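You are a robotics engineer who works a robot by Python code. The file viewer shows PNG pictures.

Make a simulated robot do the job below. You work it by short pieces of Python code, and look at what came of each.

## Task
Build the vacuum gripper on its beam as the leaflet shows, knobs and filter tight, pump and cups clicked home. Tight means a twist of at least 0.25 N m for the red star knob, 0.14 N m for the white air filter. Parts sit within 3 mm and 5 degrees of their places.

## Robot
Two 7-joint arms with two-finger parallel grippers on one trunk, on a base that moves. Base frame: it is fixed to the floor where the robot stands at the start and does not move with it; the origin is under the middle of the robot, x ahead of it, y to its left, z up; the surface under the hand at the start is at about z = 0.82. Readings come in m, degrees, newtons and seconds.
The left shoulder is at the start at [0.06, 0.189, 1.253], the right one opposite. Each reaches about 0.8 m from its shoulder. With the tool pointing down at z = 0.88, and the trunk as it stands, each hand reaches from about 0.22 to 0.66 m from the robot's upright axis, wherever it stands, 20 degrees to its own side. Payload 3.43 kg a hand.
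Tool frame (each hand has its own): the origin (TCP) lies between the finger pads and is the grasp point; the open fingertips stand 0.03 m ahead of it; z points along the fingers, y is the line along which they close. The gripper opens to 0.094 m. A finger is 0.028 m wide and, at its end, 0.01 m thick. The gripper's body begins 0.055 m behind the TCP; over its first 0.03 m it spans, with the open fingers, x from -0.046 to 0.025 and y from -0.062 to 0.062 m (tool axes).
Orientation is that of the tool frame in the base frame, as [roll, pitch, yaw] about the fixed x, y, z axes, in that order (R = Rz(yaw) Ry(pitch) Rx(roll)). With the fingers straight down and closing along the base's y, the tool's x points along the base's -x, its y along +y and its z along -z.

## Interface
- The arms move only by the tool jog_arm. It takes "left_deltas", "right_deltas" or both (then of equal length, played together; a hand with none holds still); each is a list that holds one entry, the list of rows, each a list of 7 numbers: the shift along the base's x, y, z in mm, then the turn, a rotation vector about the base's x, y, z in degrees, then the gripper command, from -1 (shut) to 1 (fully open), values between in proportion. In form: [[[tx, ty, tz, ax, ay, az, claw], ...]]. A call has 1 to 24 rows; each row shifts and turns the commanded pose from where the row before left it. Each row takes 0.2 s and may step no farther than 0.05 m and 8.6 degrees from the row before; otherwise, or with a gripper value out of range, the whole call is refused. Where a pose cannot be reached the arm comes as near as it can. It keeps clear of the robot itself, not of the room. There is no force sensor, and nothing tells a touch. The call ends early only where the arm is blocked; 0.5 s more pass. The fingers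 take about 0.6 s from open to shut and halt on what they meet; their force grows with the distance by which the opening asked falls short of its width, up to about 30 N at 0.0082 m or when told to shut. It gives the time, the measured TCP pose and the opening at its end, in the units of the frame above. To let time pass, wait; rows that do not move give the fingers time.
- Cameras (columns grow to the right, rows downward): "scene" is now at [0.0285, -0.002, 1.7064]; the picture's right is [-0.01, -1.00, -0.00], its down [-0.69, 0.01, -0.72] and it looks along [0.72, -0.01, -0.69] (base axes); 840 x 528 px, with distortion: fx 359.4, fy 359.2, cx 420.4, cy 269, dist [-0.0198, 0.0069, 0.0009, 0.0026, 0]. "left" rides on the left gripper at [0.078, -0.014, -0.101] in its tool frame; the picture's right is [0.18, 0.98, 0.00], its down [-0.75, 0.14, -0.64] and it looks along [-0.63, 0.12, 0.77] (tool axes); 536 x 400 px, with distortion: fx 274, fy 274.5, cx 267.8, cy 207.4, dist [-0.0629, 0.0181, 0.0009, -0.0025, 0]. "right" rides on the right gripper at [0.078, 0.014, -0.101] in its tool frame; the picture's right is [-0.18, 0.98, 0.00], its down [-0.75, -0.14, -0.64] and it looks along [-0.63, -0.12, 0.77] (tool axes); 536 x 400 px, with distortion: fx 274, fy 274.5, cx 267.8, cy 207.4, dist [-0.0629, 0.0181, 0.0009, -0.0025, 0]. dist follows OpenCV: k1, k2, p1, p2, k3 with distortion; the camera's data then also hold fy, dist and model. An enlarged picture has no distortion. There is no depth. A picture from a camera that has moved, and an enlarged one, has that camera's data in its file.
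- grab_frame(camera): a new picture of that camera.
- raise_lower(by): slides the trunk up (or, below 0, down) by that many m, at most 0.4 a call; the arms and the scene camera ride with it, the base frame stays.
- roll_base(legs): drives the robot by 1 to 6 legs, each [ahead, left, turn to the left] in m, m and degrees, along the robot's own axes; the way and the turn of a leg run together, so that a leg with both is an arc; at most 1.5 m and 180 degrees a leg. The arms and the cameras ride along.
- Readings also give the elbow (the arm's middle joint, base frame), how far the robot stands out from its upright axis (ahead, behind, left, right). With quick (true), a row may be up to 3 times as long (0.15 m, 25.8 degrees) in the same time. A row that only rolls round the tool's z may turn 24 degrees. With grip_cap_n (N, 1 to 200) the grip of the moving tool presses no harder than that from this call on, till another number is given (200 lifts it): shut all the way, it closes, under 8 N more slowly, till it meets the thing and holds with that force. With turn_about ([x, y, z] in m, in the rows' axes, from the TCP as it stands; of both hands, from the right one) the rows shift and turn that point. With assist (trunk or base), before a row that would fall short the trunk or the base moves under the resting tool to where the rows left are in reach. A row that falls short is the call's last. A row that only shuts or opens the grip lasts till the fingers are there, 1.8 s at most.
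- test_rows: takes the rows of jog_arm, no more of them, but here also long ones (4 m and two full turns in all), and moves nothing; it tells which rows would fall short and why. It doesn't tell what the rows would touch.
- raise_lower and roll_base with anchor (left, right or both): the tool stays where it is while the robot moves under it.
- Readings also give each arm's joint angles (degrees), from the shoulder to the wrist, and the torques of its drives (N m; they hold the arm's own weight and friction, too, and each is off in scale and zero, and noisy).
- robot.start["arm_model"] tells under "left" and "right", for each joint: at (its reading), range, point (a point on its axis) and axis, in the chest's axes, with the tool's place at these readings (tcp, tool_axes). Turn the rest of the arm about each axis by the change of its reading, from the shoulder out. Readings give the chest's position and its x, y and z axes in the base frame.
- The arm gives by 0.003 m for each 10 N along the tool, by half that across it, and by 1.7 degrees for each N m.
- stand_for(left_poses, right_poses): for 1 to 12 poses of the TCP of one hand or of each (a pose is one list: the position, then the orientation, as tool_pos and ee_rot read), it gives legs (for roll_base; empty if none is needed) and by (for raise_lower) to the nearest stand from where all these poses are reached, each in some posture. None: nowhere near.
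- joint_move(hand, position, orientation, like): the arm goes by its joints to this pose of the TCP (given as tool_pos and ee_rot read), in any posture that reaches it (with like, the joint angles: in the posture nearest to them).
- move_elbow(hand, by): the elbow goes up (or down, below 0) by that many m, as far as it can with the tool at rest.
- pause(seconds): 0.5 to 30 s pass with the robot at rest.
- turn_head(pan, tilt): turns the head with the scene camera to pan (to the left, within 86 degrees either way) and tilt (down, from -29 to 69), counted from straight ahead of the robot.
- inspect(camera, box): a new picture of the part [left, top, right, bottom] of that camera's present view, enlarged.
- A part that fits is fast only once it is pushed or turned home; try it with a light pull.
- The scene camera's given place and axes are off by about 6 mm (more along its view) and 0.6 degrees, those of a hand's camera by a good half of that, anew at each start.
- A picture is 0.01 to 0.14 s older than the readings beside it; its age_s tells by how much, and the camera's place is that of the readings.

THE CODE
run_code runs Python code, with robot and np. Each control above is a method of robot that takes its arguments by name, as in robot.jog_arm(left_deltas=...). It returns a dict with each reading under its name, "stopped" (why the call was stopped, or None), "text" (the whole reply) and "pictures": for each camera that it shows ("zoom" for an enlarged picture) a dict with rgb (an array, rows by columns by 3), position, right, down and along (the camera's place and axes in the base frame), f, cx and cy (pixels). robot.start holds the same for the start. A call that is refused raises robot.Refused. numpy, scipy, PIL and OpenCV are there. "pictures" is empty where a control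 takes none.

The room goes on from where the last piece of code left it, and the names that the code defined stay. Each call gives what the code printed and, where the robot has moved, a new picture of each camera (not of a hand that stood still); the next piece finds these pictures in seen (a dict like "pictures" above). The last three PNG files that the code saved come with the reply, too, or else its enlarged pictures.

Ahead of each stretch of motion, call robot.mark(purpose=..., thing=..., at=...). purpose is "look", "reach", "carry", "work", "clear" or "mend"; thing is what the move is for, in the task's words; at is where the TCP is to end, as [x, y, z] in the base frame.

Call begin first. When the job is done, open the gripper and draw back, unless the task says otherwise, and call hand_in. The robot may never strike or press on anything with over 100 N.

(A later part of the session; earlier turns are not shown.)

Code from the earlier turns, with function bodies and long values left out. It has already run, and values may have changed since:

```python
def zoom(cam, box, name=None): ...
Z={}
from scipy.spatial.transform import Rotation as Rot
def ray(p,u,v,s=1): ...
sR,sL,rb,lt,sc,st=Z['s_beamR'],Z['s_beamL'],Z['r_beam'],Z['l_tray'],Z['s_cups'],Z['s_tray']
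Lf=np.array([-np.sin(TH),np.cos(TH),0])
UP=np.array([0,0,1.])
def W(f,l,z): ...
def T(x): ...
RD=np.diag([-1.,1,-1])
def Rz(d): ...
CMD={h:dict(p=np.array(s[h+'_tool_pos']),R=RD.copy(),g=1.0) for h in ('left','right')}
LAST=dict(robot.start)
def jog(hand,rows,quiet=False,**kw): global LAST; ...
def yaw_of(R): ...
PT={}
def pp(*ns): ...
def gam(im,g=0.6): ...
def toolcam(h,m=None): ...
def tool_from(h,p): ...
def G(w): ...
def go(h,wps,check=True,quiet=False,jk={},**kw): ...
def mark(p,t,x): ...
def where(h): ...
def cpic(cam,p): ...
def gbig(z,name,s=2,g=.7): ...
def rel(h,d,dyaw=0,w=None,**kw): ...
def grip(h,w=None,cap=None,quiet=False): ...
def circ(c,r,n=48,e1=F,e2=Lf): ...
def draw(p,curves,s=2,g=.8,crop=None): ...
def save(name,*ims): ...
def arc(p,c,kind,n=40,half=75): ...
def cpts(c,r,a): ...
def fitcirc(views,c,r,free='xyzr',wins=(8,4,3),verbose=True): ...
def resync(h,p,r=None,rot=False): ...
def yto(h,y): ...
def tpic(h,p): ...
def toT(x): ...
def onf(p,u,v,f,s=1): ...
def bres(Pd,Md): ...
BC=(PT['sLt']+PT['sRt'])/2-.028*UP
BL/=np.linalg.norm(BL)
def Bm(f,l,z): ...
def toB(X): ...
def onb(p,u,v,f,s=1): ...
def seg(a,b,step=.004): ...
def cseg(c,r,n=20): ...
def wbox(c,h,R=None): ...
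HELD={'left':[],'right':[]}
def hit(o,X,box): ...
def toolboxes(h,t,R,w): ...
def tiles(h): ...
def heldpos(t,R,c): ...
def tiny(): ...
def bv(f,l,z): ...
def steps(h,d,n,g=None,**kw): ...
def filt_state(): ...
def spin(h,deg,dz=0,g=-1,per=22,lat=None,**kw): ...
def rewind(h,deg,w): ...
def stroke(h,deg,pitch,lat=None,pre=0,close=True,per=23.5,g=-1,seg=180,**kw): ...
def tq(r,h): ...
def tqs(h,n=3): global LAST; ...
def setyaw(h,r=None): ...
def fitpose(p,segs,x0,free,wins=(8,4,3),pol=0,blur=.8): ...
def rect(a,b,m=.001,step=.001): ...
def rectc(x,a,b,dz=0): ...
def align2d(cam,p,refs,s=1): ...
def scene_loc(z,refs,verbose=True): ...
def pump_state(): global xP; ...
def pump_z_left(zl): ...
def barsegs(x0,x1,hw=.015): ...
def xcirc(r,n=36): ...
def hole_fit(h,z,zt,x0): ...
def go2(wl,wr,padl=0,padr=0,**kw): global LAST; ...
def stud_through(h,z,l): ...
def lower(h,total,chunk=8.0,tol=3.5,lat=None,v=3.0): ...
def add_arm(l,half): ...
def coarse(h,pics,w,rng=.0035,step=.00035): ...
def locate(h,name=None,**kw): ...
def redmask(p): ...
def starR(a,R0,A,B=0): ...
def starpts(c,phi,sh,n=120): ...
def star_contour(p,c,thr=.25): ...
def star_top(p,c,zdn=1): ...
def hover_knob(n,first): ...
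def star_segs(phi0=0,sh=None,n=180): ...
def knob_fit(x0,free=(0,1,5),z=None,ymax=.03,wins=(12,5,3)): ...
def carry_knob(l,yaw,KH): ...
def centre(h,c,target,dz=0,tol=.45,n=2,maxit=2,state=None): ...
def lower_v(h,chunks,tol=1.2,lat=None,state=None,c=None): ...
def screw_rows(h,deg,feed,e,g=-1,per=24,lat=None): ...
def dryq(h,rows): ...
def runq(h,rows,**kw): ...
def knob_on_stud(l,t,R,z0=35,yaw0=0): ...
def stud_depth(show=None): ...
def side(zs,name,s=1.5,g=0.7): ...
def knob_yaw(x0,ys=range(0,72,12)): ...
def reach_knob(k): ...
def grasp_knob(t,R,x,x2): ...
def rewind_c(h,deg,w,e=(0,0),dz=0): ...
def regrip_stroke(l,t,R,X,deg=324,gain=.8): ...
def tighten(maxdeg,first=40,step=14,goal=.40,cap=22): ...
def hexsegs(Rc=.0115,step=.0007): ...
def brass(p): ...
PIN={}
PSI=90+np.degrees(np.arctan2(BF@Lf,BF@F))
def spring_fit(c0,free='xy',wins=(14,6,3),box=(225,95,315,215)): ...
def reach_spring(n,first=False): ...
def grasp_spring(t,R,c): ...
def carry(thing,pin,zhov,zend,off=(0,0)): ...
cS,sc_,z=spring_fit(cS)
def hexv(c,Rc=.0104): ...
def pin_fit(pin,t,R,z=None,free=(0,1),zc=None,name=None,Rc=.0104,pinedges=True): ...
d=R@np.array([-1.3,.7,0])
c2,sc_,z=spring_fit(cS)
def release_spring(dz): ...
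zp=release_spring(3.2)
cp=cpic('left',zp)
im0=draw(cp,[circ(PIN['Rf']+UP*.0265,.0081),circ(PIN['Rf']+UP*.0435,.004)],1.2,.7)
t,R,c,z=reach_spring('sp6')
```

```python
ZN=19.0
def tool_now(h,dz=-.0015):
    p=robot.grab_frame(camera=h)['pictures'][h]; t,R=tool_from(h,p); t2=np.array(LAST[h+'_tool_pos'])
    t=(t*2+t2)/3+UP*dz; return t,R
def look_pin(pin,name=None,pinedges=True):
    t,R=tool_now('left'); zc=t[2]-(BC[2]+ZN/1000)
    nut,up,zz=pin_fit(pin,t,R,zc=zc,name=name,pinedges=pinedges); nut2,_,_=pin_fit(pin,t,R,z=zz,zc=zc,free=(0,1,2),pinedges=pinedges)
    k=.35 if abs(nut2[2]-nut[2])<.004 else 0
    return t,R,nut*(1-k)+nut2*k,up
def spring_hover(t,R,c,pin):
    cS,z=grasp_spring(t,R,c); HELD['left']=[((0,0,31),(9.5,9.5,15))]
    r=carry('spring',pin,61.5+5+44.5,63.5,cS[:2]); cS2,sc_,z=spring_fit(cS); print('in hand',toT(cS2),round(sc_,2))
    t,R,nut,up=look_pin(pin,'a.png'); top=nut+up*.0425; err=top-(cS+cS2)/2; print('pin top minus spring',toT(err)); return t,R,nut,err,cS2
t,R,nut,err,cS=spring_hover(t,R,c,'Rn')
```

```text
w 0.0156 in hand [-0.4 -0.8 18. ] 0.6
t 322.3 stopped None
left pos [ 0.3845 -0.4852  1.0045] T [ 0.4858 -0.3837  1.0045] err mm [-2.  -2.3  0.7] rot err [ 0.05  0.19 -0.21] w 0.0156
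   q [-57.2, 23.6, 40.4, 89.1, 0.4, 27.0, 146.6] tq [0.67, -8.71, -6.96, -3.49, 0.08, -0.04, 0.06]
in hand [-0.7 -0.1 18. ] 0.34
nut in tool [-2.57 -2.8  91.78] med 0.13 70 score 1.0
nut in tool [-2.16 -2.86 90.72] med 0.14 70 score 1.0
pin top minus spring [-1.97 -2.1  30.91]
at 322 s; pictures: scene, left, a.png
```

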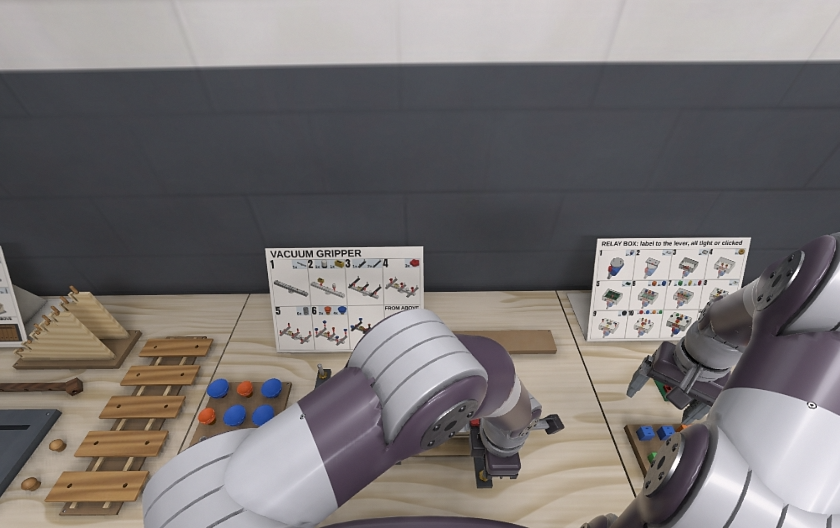

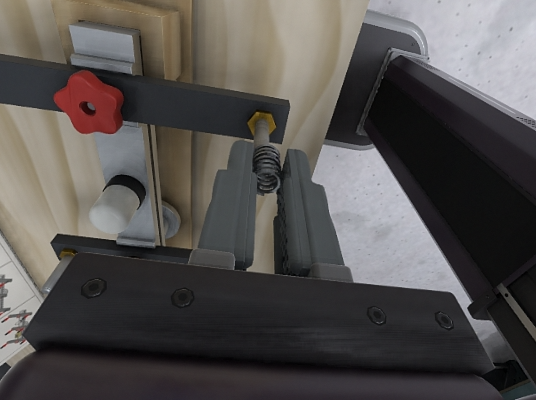

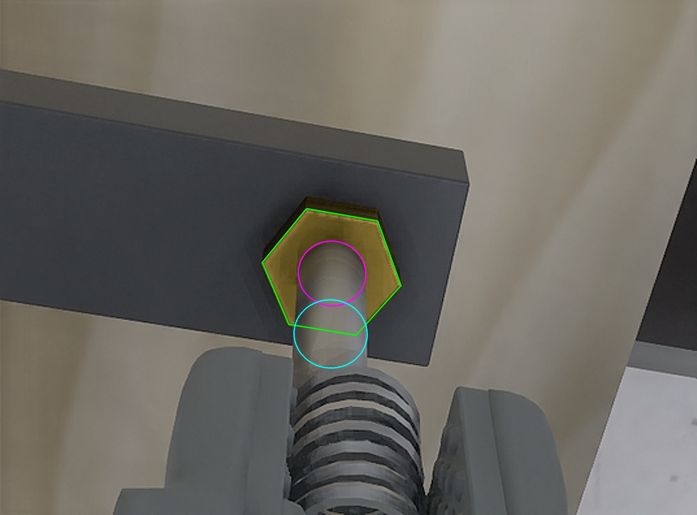

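```python
def spring_insert(t,R,nut,up,cS,pin):
    ref=np.array([cS[0],-.0001,0])
    for it in range(2):
        err=nut+up*.0425-ref; d=R@np.array([err[0],err[1],0])*1e3; d[2]=0
        if np.linalg.norm(d)<1.3: break
        gap=(nut[2]-.0425-.0445)*1e3; steps('left',d+[0,0,-max(0,gap-2.5)],2,quiet=True); t,R,nut,up=look_pin(pin); d=np.zeros(3)
    err=nut+up*.0425-ref; d=R@np.array([err[0],err[1],0])*1e3; d[2]=0; print('final err',toT(err[:2]))
    if np.linalg.norm(d)>2: raise RuntimeError('off')
    total=(nut[2]-.0445)*1e3-.3; first=(nut[2]-.0425-.0445)*1e3+7
    e0=LAST['left_tool_pos'][2]-CMD['left']['p'][2]; q0=LAST['left_joint torques']
    r=jog('left',[list(d*.8+[0,0,-.5])+[0,0,0,-1]]+[[0,0,-(first-.5)/3,0,0,0,-1]]*3,quiet=True)
    c2,sc_,z=spring_fit(cS); lag=1e3*(r['left_tool_pos'][2]-CMD['left']['p'][2]-e0); print('in hand',toT(c2),round(sc_,2),'lag',round(lag,1),'dq2',round(r['left_joint torques'][1]-q0[1],1))
    if lag>3 or abs(c2[0]-cS[0])>.0018: raise RuntimeError('caught?')
    rel('left',[0,0,-(total-first)/1000],vmax=.007,smooth=2,quiet=True); print('lag',round(1e3*(LAST['left_tool_pos'][2]-CMD['left']['p'][2]-e0),1),LAST['left_joint torques'])
    zp=release_spring(0); mark('clear','spring',CMD['left']['p']+UP*.045); return zp
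t,R,nut,up=look_pin('Rn'); zp=spring_insert(t,R,nut,up,cS,'Rn')
t,R,c,z=reach_spring('sp2'); save('a.png',gam(zp['rgb']),draw(tpic('left',z),[circ(c,.0081)],1))
```

```text
nut in tool [-2.56 -2.8  91.78] med 0.11 70 score 1.0
nut in tool [-2.13 -2.86 90.66] med 0.14 70 score 1.0
nut in tool [-0.41  0.36 88.51] med 0.12 69 score 1.0
nut in tool [-0.2   0.32 87.95] med 0.15 69 score 1.0
final err [0.31 0.66]
in hand [-1.  -0.6 18. ] 0.33 lag 0.6 dq2 0.0
lag 1.3 [0.21, -9.17, -6.48, -2.9, 0.13, -0.18, 0.06]
t 331.4 stopped None
left pos [0.5957 0.0592 0.897 ] T [0.5661 0.1947 0.897 ] err mm [-1.2 -2.8  0. ] rot err [ 0.14  0.17 -0.46] w 0.032
   q [43.1, 41.1, 44.4, 76.2, -0.6, 18.5, 47.3] tq [0.48, -9.78, -6.45, -2.65, 0.07, -0.07, 0.06]
left cam-tool T [565.7 196.6 896.6] minus cmd (T) [-0.9 -1.  -0.4] rot [ 0.25  0.31 -0.27] yaw 89.69
expected [-0.92 -1.15 38.12] found [-0.92 -2.15 38.12] 0.96
at 331 s; pictures: scene, left, a.png
```

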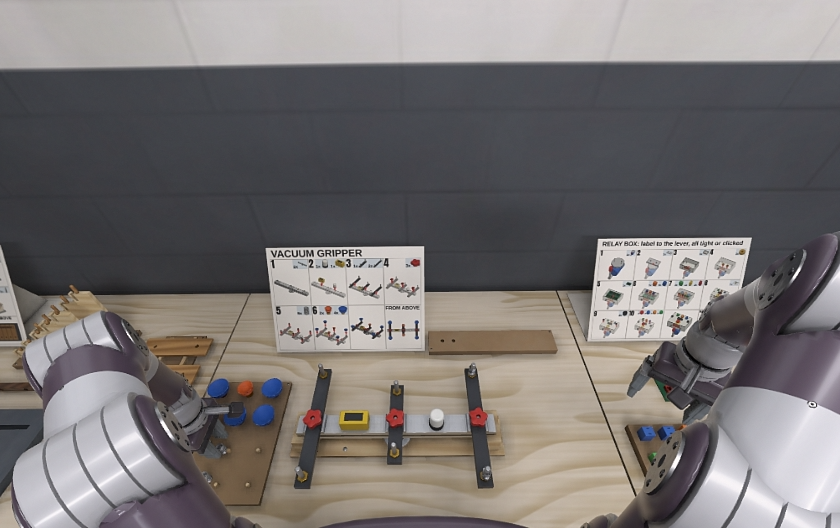

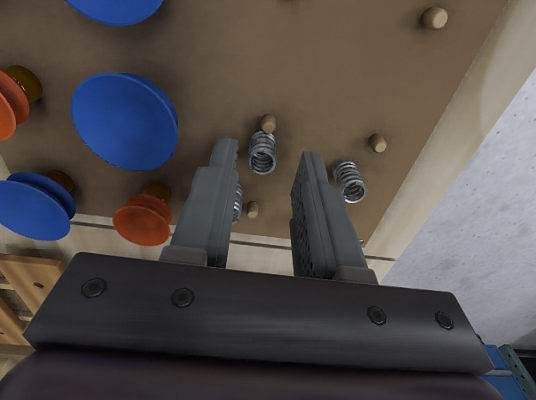

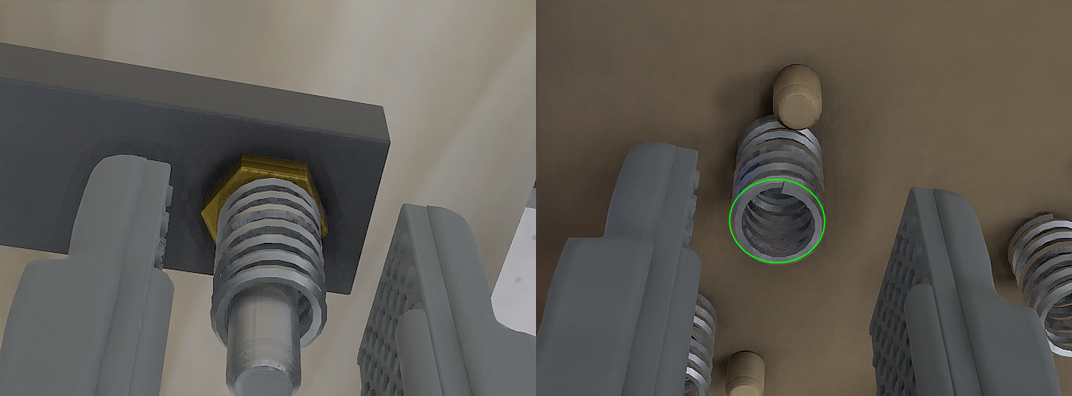

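```python
for n in PIN: PIN[n]=PIN[n]+BL*.001
def do_spring(t,R,c,pin):
    cS,z=grasp_spring(t,R,c); cS[1]=-.0001
    r=carry('spring',pin,61.5+5+44.5,63.5,cS[:2]); cS2,sc_,z=spring_fit(cS); print('in hand',toT(cS2),round(sc_,2)); cS[0]=(cS[0]+cS2[0])/2
    if not .0145<r['left_width']<.0175: raise RuntimeError('width')
    t,R,nut,up=look_pin(pin); return spring_insert(t,R,nut,up,cS,pin)
zp=do_spring(t,R,c,'Mf')
t,R,c,z=reach_spring('sp4'); save('a.png',gam(zp['rgb']),draw(tpic('left',z),[circ(c,.0081)],1))
```

```text
w 0.0159 in hand [-1. -0. 18.] 0.42
t 338.2 stopped None
left pos [ 0.6053 -0.351   1.0048] T [ 0.6698 -0.2023  1.0048] err mm [ 0.9 -1.8  1. ] rot err [0.05 0.19 0.31] w 0.0159
   q [-19.2, 28.6, 37.6, 82.2, 0.1, 31.7, 109.3] tq [0.5, -9.48, -7.13, -3.94, 0.08, -0.05, 0.03]
in hand [-1. -0. 18.] 0.26
nut in tool [-1.37 -1.1  92.33] med 0.3 70 score 1.0
nut in tool [-0.65 -1.24 90.37] med 0.16 70 score 1.0
final err [-0.17 -0.9 ]
in hand [-1. -0. 18.] 0.24 lag -1.3 dq2 -0.2
lag 0.4 [0.29, -8.66, -6.17, -3.16, 0.1, -0.1, 0.07]
t 345.9 stopped None
left pos [0.5419 0.0853 0.897 ] T [0.5077 0.2077 0.897 ] err mm [-0.2 -1.2  0. ] rot err [0.12 0.07 0.14] w 0.0319
   q [50.9, 36.1, 49.1, 80.9, -0.2, 14.0, 39.7] tq [0.3, -9.12, -6.04, -2.08, 0.13, -0.07, 0.02]
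left cam-tool T [509.7 210.2 899.1] minus cmd (T) [2.  1.2 2.1] rot [0.15 0.1  0.23] yaw 90.18
expected [ 1.31  1.87 40.6 ] found [-0.69  0.27 40.6 ] 0.79
at 346 s; pictures: scene, left, a.png
```

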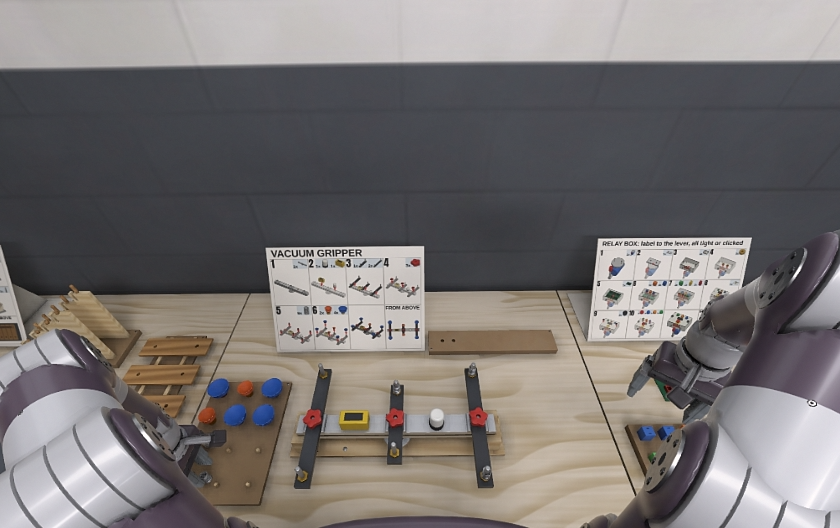

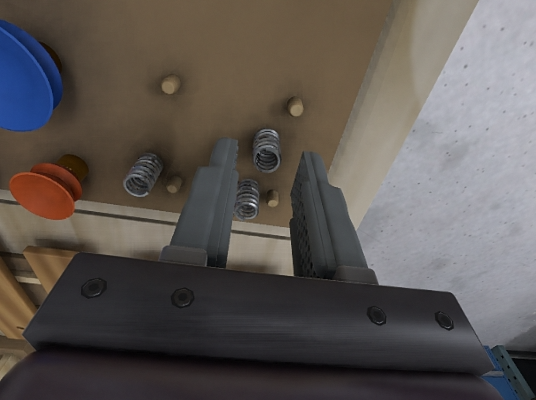

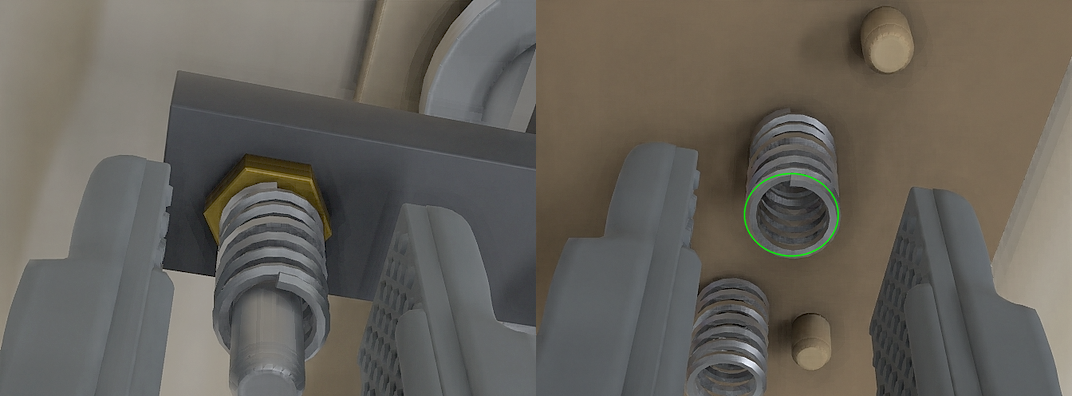

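```python
def rez(c,ztop,h='left'):
    t_,R_=tool_now(h,dz=-.001); o=toolcam(h)[0]; zc=t_[2]-ztop; return o+(c-o)*(zc-o[2])/(c[2]-o[2])
c=rez(c,.8575); print(toT(c))
zp=do_spring(t,R,c,'Mn')
t,R,c,z=reach_spring('sp1'); save('a.png',gam(zp['rgb']),draw(tpic('left',z),[circ(c,.0081)],1))
```

```text
[-0.29  0.2  39.9 ]
w 0.0162 in hand [-0.7  0.2 18. ] 0.46
t 352.4 stopped None
left pos [ 0.4682 -0.3198  1.0039] T [ 0.5292 -0.2035  1.0039] err mm [-3.6 -2.4  0.1] rot err [0.07 0.29 0.02] w 0.0162
   q [-28.9, 8.8, 49.5, 106.9, 0.5, 14.9, 118.8] tq [0.4, -6.53, -6.05, -2.48, 0.06, 0.0, 0.08]
in hand [-0.5 -0.4 18. ] 0.19
nut in tool [-3.26 -4.53 90.92] med 0.35 70 score 1.0
nut in tool [-2.23 -4.68 88.17] med 0.13 70 score 1.0
nut in tool [ 0.48 -0.46 88.67] med 0.06 69 score 1.0
nut in tool [ 0.88 -0.53 87.6 ] med 0.15 69 score 1.0
final err [ 1.1  -0.15]
in hand [-0.5 -0.3 18. ] 0.21 lag -0.3 dq2 -0.2
lag -0.3 [0.28, -7.33, -6.14, -2.26, 0.16, -0.35, -0.03]
t 361.1 stopped None
left pos [0.6188 0.0986 0.8973] T [0.5795 0.2383 0.8973] err mm [-3.  -1.9  0.3] rot err [-0.01  0.41  0.24] w 0.032
   q [46.0, 48.1, 37.7, 69.4, -0.6, 25.0, 44.9] tq [0.38, -10.19, -7.13, -3.74, 0.11, 0.03, 0.07]
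left cam-tool T [580.6 240.2 898.6] minus cmd (T) [-1.4 -0.6  1.6] rot [0.24 0.22 0.3 ] yaw 90.26
expected [-0.51 -1.56 40.12] found [-1.61 -3.66 40.12] 1.11
at 361 s; pictures: scene, left, a.png
```

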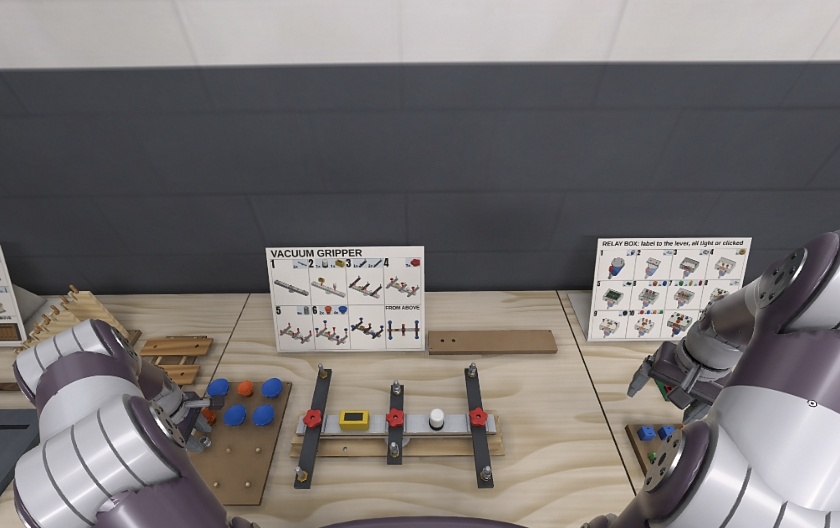

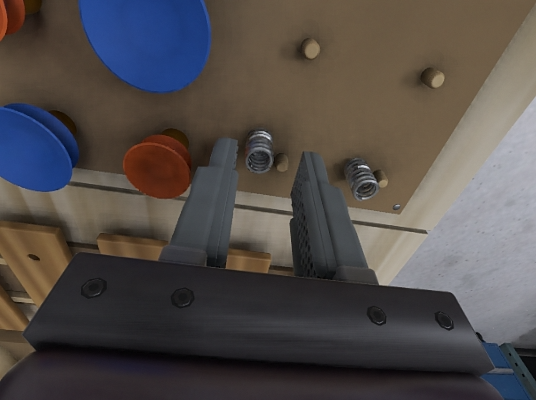

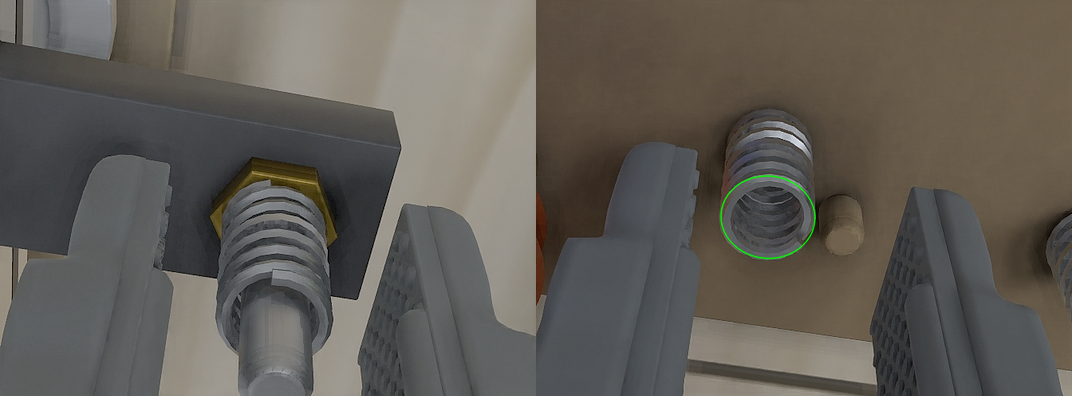

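```python
def onx(p,u,v,x,s=1):
    o,d=ray(p,u,v,s); return o+d*(x-o[0])/d[0]
tp=tpic('left',Z['lf0a'])
for u,v in ((330,70),(270,95),(150,262),(36,270),(0,320)): print(toT(onx(tp,u,v,.0135,1.5)+[0,.0469,0]))
tp=tpic('left',Z['lf0b'])
for u,v in ((1260-804,97),(1400-804,312),(1493-804,352),(1607-804,530)): print(toT(onx(tp,u,v,.0135,1.5)-[0,.0469,0]))
pp('cO1','cO2','cB1','cB2','cB3','cB4')
zc=zoom('left',[105,115,215,210]); cp=cpic('left',zc)
V=[cpic('left',Z['l2_cups']),cpic('scene',Z['s2_cups']),cpic('scene',sc),cpic('right',Z['r1_beam2']),cpic('left',lt)]
CUP={}
for n,r0 in (('cO1',.017),('cO2',.017),('cB1',.024),('cB2',.024),('cB3',.024),('cB4',.024)):
    vs=V if n in('cO1','cO2','cB1') else V[:4]
    CUP[n]=fitcirc([(p,[(95,265)],0) for p in vs],PT[n],r0,'xyzr',wins=(6,3,2))
save('a.png',draw(V[3],[circ(*CUP[n]) for n in CUP],1.6))
```

```text
[13.5  -7.92 31.17]
[ 13.5  -10.28  26.21]
[13.5  -9.83  3.96]
[ 13.5  -14.98   1.35]
[ 13.5  -14.67  -3.98]
[13.5   8.81 31.06]
[13.5   9.95  4.73]
[13.5  15.13  1.77]
[ 13.5   15.19 -14.59]
cO1 T [634.6 252.  867.4] +- [0.6 0.5 1. ]
cO2 T [705.3 184.4 866.2] +- [0.6 0.5 1. ]
cB1 T [705.  252.2 866.9] +- [0.7 0.5 1. ]
cB2 T [705.3 116.3 866. ] +- [0.6 0.4 1. ]
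cB3 T [635.1 184.2 866.8] +- [0.6 0.5 1. ]
cB4 T [635.  116.3 866.5] +- [0.5 0.4 1. ]
circ T [635.61 252.51 866.76] r 17.9 med px 0.36 n 169
circ T [705.49 184.4  867.04] r 17.8 med px 0.29 n 164
circ T [705.66 252.59 866.85] r 24.81 med px 0.3 n 169
circ T [705.82 116.55 866.53] r 24.75 med px 0.21 n 131
circ T [635.73 184.62 866.1 ] r 24.93 med px 0.2 n 127
circ T [635.83 116.55 865.89] r 24.94 med px 0.29 n 127
at 361 s; pictures: a.png
```

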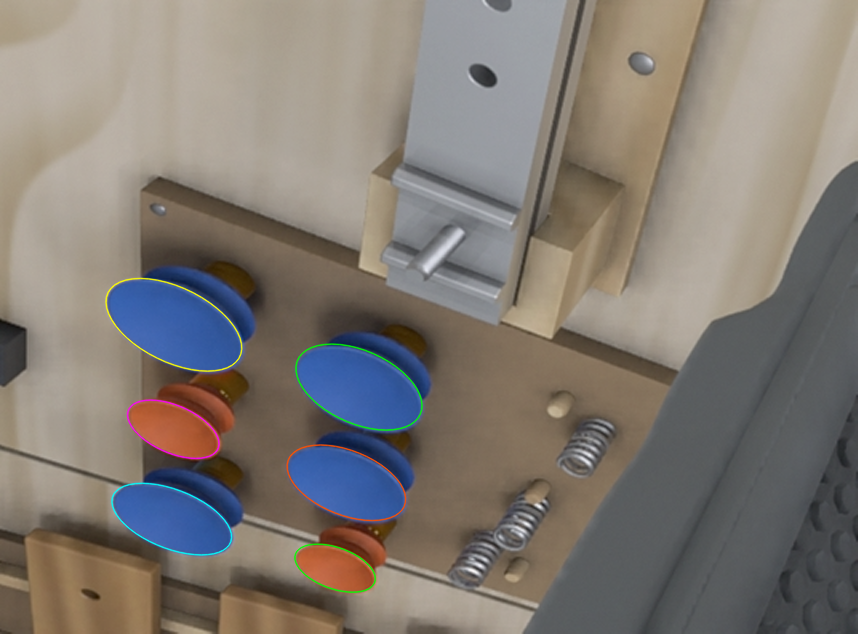

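```python
c=rez(c,.8575); print(toT(c))
zp=do_spring(t,R,c,'Lf')
t,R,c,z=reach_spring('sp3'); save('a.png',gam(zp['rgb']),draw(tpic('left',z),[circ(c,.0081)],1))
```

```text
[-1.36 -3.7  39.68]
w 0.0161 in hand [-1.7  0.5 18. ] 0.61
t 366.8 stopped None
left pos [ 0.6867 -0.188   1.0021] T [ 0.7115 -0.025   1.0021] err mm [-2.1 -3.1 -1.7] rot err [ 0.05  0.19 -0.26] w 0.016
   q [5.8, 33.4, 34.4, 77.7, 0.0, 34.7, 84.4] tq [0.66, -9.85, -7.59, -4.58, 0.11, -0.12, 0.01]
in hand [-2.   0.5 18. ] 0.4
nut in tool [-2.68 -2.15 88.91] med 0.13 70 score 1.0
nut in tool [-2.3  -2.21 87.93] med 0.14 70 score 1.0
nut in tool [-1.59  0.46 87.01] med 0.12 69 score 1.0
nut in tool [-1.15  0.38 85.87] med 0.16 69 score 1.0
final err [0.33 0.72]
in hand [-1.75  0.4  18.  ] 0.42 lag 2.0 dq2 1.2
lag 0.9 [-0.05, -9.76, -7.03, -3.79, 0.21, -0.02, 0.02]
t 375.0 stopped None
left pos [0.5567 0.1213 0.8947] T [0.5139 0.2461 0.8947] err mm [-1.1 -2.8 -2.3] rot err [ 0.17  0.27 -0.46] w 0.0321
   q [54.0, 41.7, 44.4, 74.7, -0.7, 19.2, 36.5] tq [0.44, -9.77, -6.32, -2.62, 0.08, -0.03, 0.04]
left cam-tool T [513.1 249.2 894.6] minus cmd (T) [-1.2  0.2 -2.4] rot [ 0.29  0.33 -0.29] yaw 89.66
expected [ 0.28 -1.41 36.07] found [-0.72 -1.61 36.07] 0.99
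at 375 s; pictures: scene, left, a.png
```

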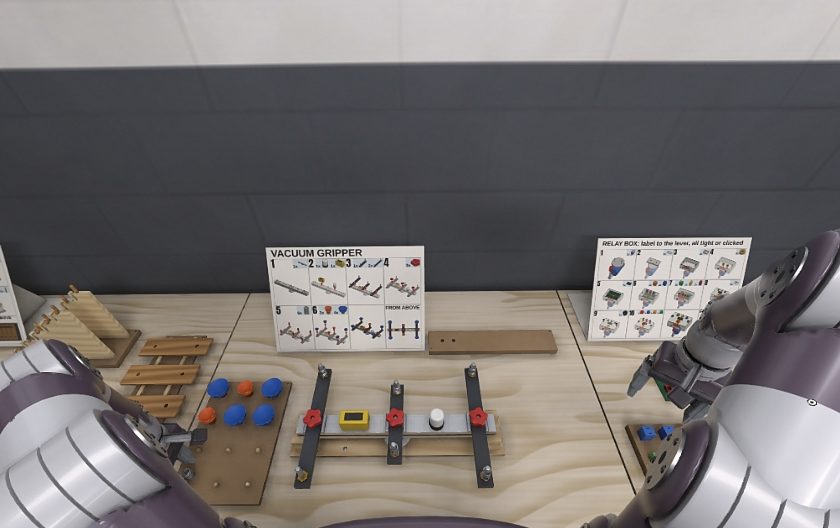

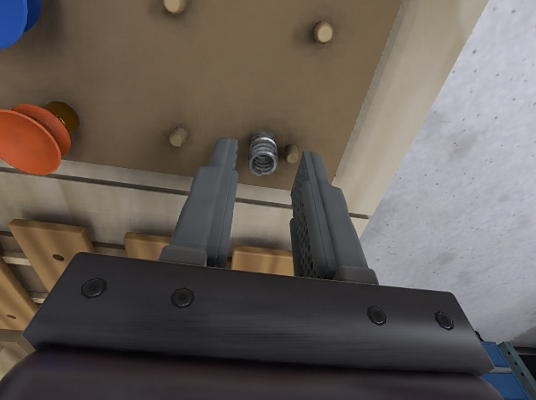

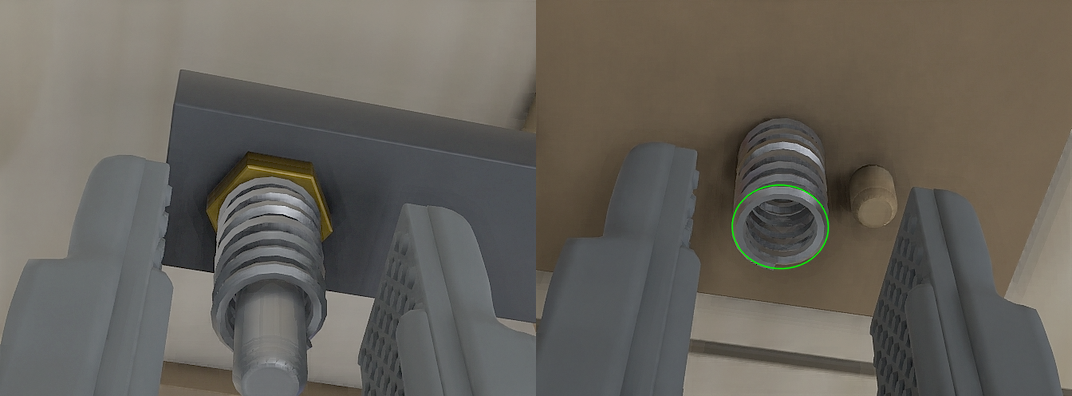

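```python
c=rez(c,.8575); print(toT(c))
zp=do_spring(t,R,c,'Ln')
def cup_fit(c0,r0,free='xyz',wins=(16,6,3),z=None,kind=[(-55,55),(125,235)]):
    z=z or zoom('left',[195,85,340,225]); tp=tpic('left',z)
    im=z['rgb'].astype(float)+8; q=dict(tp); q.pop(('_g',.8),None)
    b=(im[...,2]-im[...,0] if r0>.02 else im[...,0]-im[...,2]-0.8*im[...,1])/im.sum(2); q['rgb']=np.repeat(np.clip(b*300+100,0,255)[...,None],3,2)
    c,_=fitcirc([(q,[(110,250)],-1)],c0,r0,'xy',wins=wins,verbose=False)
    c2,_=fitcirc([(tp,'all' if kind is None else kind,0)],c,r0,free,wins=(3,2),verbose=False)
    return c,c2,z
def reach_cup(n):
    k=CUP[n][0].copy(); k[2]=.8666; r0=.025 if 'B' in n else .018; w=2*r0+.011; p0=CMD['left']['p'].copy(); dy=yto('left',PSI)
    mark('reach','blue cup' if 'B' in n else 'orange cup',np.r_[k[:2],.879])
    zt=max(1.0,p0[2]+.04); d=k-p0; d[2]=0; u=d/np.linalg.norm(d); a=np.r_[p0[:2],zt]; wps=[(a,dy,w if CMD['left']['g']<G(w) else None,.025)]; s_=(W(0,.06,0)-p0)@Lf/(u@Lf)
    if s_>.01: wps.append((a+u*min(s_,np.linalg.norm(d)),dy,w if r0>.02 else None,.045))
    wps+=[(np.r_[k[:2],.935],dy,w,.04),(np.r_[k[:2],.906],dy,w,.02)]
    r=go('left',wps); t,R=tool_now('left',-.001); e=R.T@(k-t); c,c2,z=cup_fit(e,r0,kind=None); print('expected',toT(e),'found',toT(c),'by size',toT(c2)); return t,R,c,c2,z,r0
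t,R,c,c2,z,r0=reach_cup('cB4'); save('a.png',gam(zp['rgb']),draw(tpic('left',z),[circ(c,r0),circ(c2,r0)],1.5))
```

```text
[-0.76 -1.6  36.12]
w 0.0161 in hand [-1.  -0.7 18. ] 0.58
t 380.4 stopped None
left pos [ 0.4711 -0.1353  1.0037] T [ 0.4896 -0.0233  1.0037] err mm [ 0.8 -2.9 -0.1] rot err [ 0.05  0.19 -0.16] w 0.0161
   q [12.1, -1.0, 55.1, 119.7, -0.4, 6.3, 77.9] tq [0.5, -5.25, -5.34, -1.22, 0.05, -0.11, 0.06]
in hand [-1.  -0.7 18. ] 0.48
nut in tool [-2.42 -0.89 89.81] med 0.22 70 score 1.0
nut in tool [-1.87 -0.99 88.37] med 0.12 70 score 1.0
nut in tool [-0.69 -0.75 89.5 ] med 0.24 70 score 1.0
nut in tool [-0.06 -0.87 87.83] med 0.1 70 score 1.0
final err [ 0.37 -0.54]
in hand [-1.  -0.7 18. ] 0.49 lag 0.0 dq2 0.2
lag 0.0 [0.89, -5.27, -5.6, -0.95, 0.13, -0.14, 0.05]
t 388.1 stopped None
left pos [ 0.6456 -0.0332  0.9034] T [0.6359 0.1162 0.9034] err mm [ 0.  -0.4 -2.6] rot err [0.14 0.17 0.04] w 0.0609
   q [27.5, 38.1, 49.5, 69.6, -0.4, 22.9, 63.0] tq [0.34, -10.01, -6.56, -2.81, 0.06, -0.11, 0.07]
expected [ 0.59  0.11 36.11] found [ 0.48 -1.52 36.11] by size [-0.64 -1.22 37.49]
at 388 s; pictures: scene, left, a.png
```

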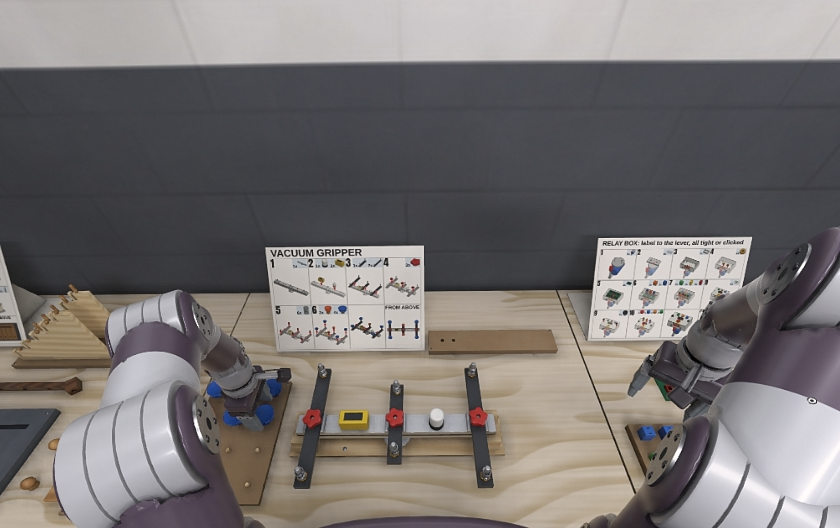

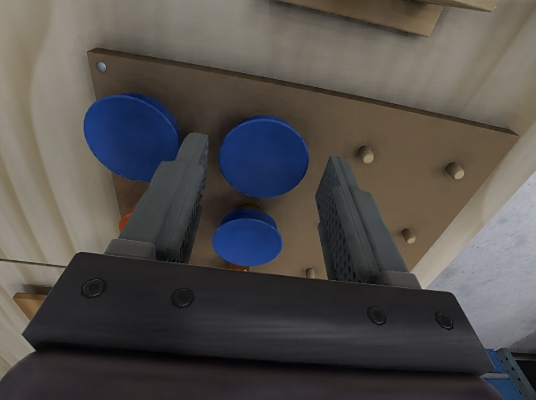

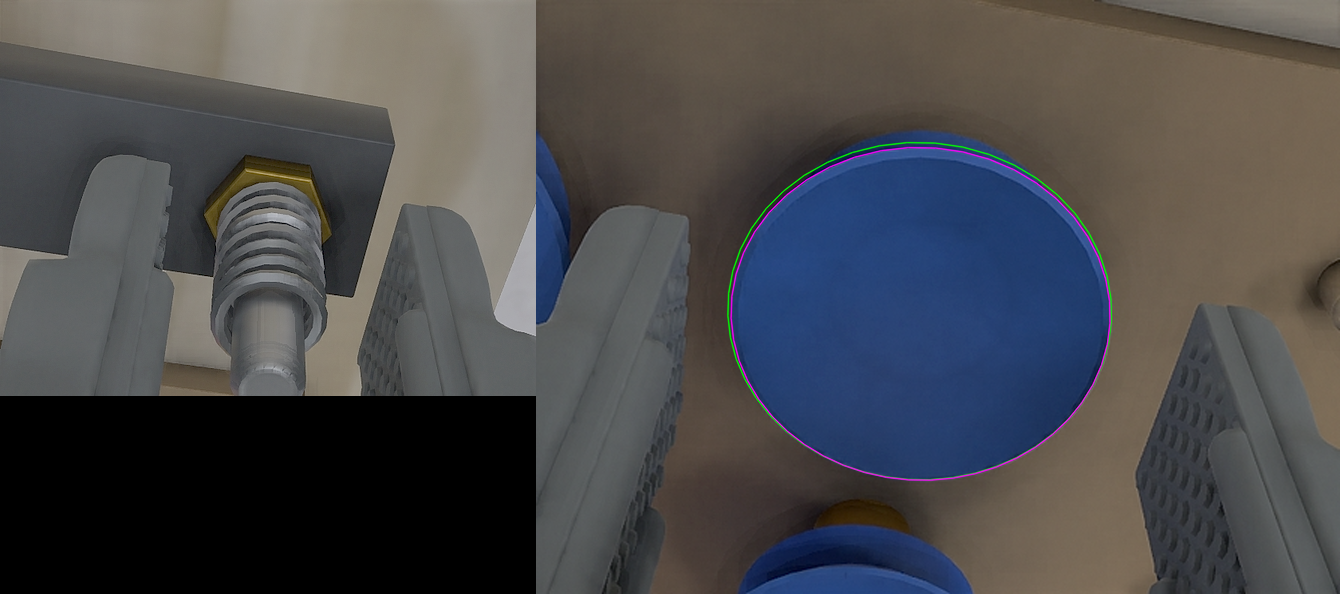

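```python
import inspect
p=robot.grab_frame(camera='left')['pictures']['left']
s=robot.grab_frame(camera='scene')['pictures']['scene']
from PIL import Image
Image.fromarray(p['rgb']).resize((1072,800)).save('a_left.png')
Image.fromarray(s['rgb']).resize((1680,1056)).save('a_scene.png')
```

```text
at 388 s; pictures: a_left.png, a_scene.png
```

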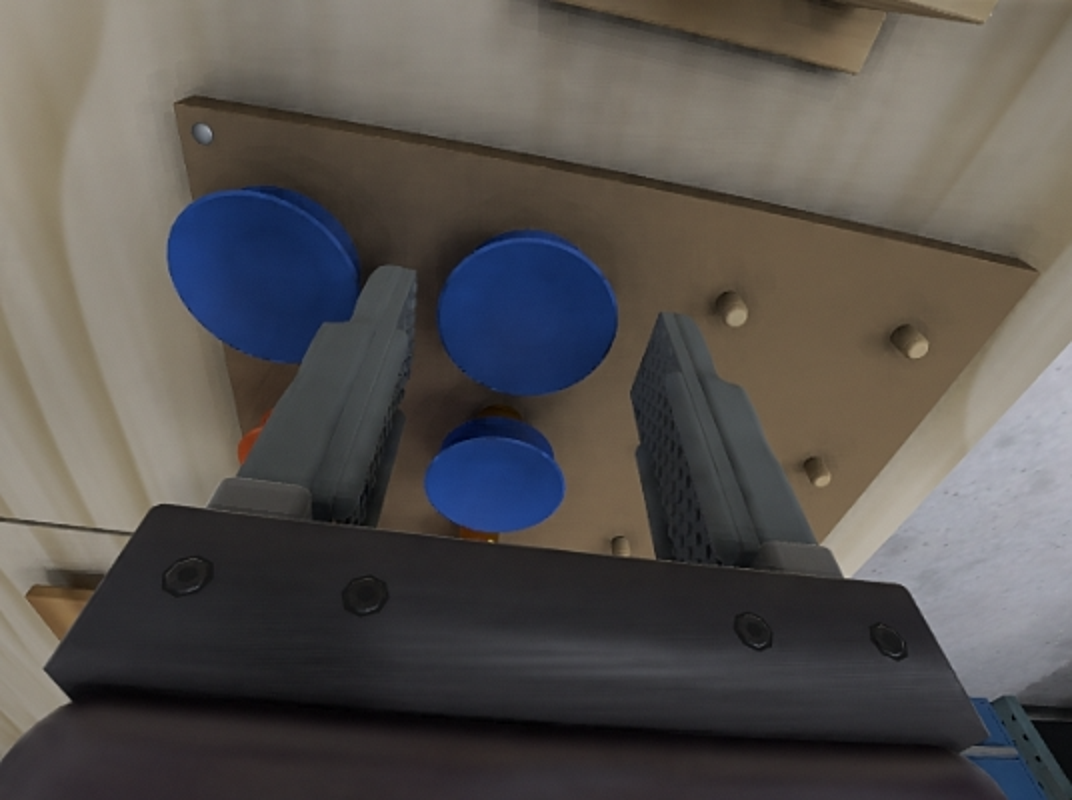

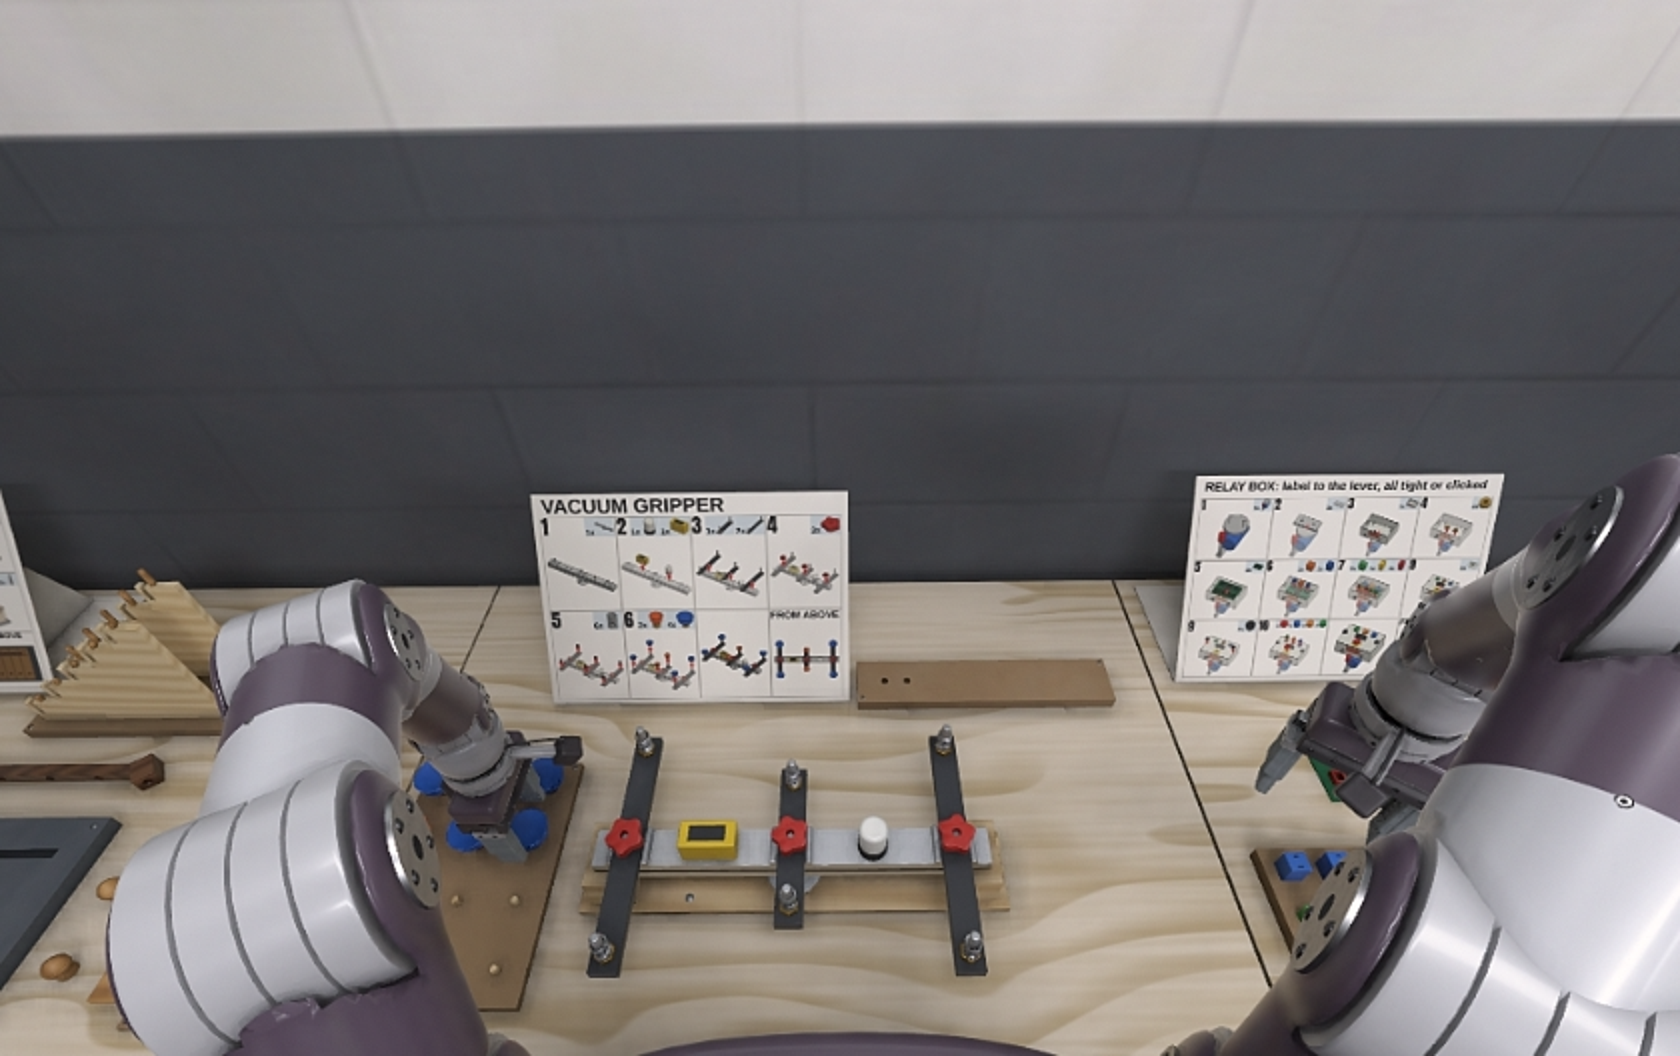

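```python
z1=zoom('scene',[308,300,428,352]); z2=zoom('left',[200,190,300,275]); z3=zoom('scene',[195,365,295,440])
save('a1.png',Image.fromarray(z1['rgb'])) if False else None
Image.fromarray(z1['rgb']).save('a1.png'); 
Image.fromarray((255*(z2['rgb']/255.)**.6).astype('uint8')).save('a2.png');
Image.fromarray((255*(z3['rgb']/255.)**.8).astype('uint8')).save('a3.png')
print(z1['rgb'].shape,z2['rgb'].shape)
print(T(t),toT(c),toT(c2))
```

```text
(526, 840, 3) (396, 536, 3)
[0.6361 0.117  0.9027] [ 0.48 -1.52 36.11] [-0.64 -1.22 37.49]
at 388 s; pictures: a1.png, a2.png, a3.png
```

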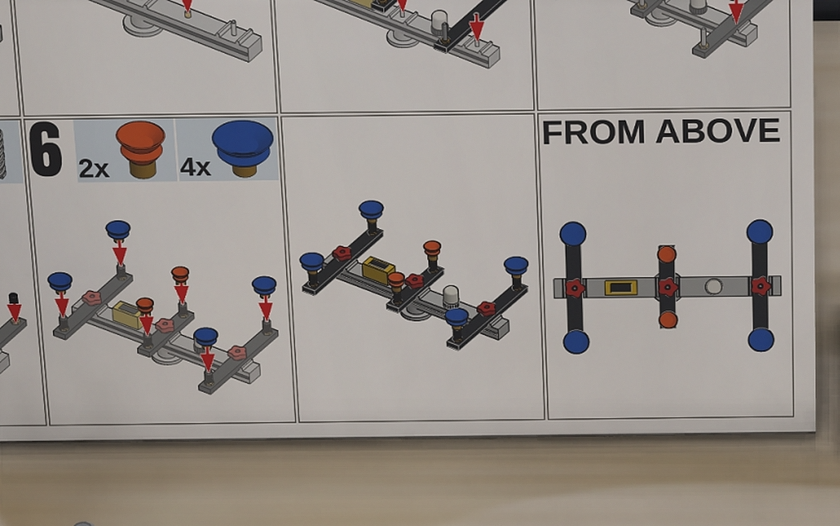

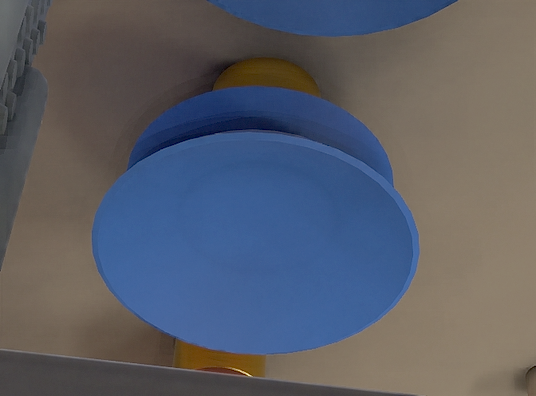

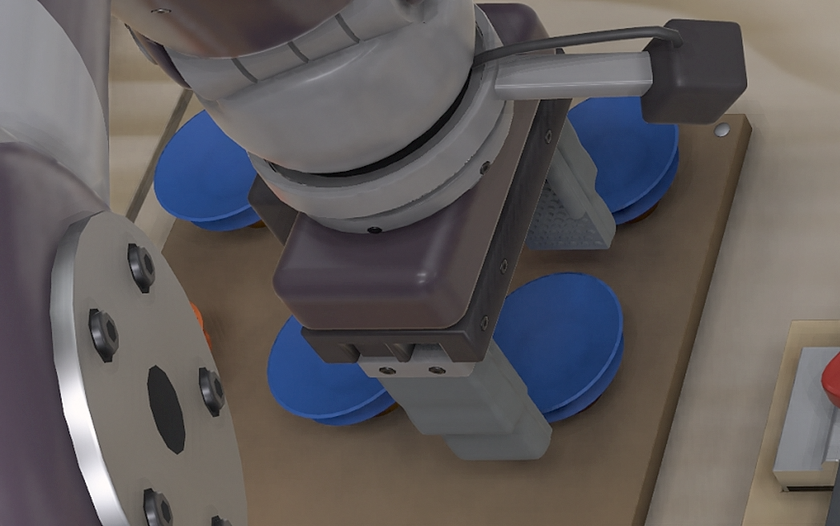

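```python
print(robot.mark.__doc__ if hasattr(robot.mark,'__doc__') else '')
def down_to_cup(t,R,cc,zr=.012):
    CMD['left']['p']=t.copy(); CMD['left']['R']=Rz(yaw_of(R))@RD
    g=t+R@np.array([cc[0],cc[1],cc[2]-zr])
    return go('left',[(g,0,None)],vmax=.01,smooth=2)
cc=(c+c2)/2
print('CMD',T(CMD['left']['p']),'t',T(t), 'yaw',yaw_of(R), Rot.from_matrix(R@(Rz(yaw_of(R))@RD).T).as_rotvec(degrees=True))
r=down_to_cup(t,R,cc)
t,R=tool_now('left',-.001); e=np.array([0,0,.012])
c,c2,z=cup_fit(e,.025,kind=None,z=zoom('left',[180,90,360,260])); print(T(t),toT(c),toT(c2))
tp=tpic('left',z); save('a1.png',draw(tp,[circ(c2,.025)],1.5,.7))
```

```text
None
CMD [0.6358 0.1166 0.906 ] t [0.6361 0.117  0.9027] yaw 76.67813931299662 [0.2781 0.2049 0.0005]
t 389.5 stopped None
left pos [ 0.6467 -0.0334  0.8803] T [0.637  0.1163 0.8803] err mm [-0.5 -0.8  2.4] rot err [ 0.22  0.05 -0.08] w 0.0609
   q [27.5, 42.7, 49.3, 66.6, -0.5, 21.4, 63.0] tq [0.37, -10.06, -6.63, -2.67, 0.06, -0.1, 0.01]
[0.6369 0.1165 0.8799] [ 1.38  0.4  12.  ] [-0.19  0.81 13.58]
at 390 s; pictures: scene, left, a1.png
```

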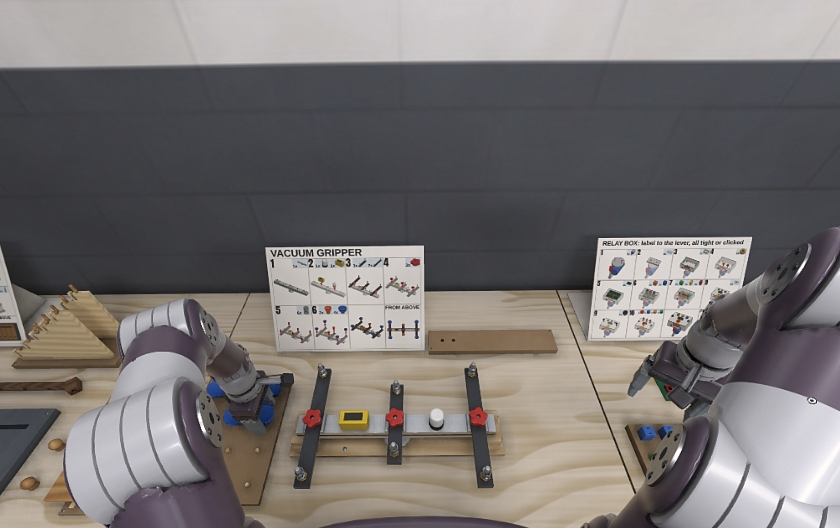

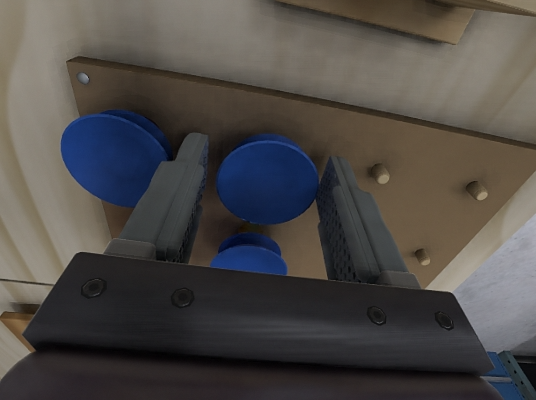

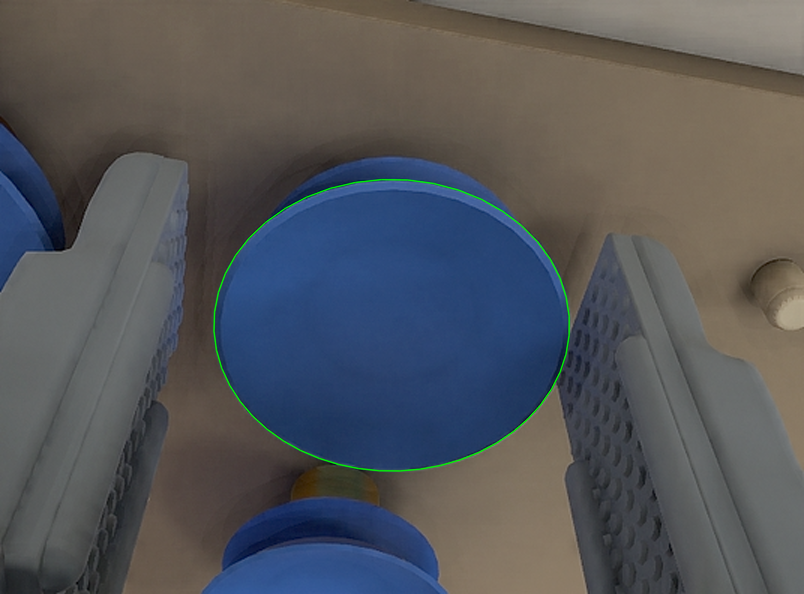

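```python
r=grip('left',cap=25)
t,R=tool_now('left',-.001)
c,c2,z=cup_fit(np.array([0,0,.0135]),.025,z=zoom('left',[180,90,360,260])); print(T(t),toT(c),toT(c2))
tp=tpic('left',z); save('a1.png',draw(tp,[circ(c2,.025)],1.5,.7))
```

```text
t 390.3 stopped None
left pos [ 0.6464 -0.0334  0.8798] T [0.6367 0.1162 0.8798] err mm [-0.8 -0.8  1.9] rot err [0.24 0.15 0.02] w 0.0482
   q [27.4, 42.8, 49.3, 66.6, -0.6, 21.5, 63.3] tq [0.28, -9.76, -6.58, -3.2, 0.08, -0.04, 0.06]
[0.6364 0.1169 0.8784] [-1.18  0.04 13.5 ] [-0.65  0.11 12.97]
at 390 s; pictures: scene, left, a1.png
```

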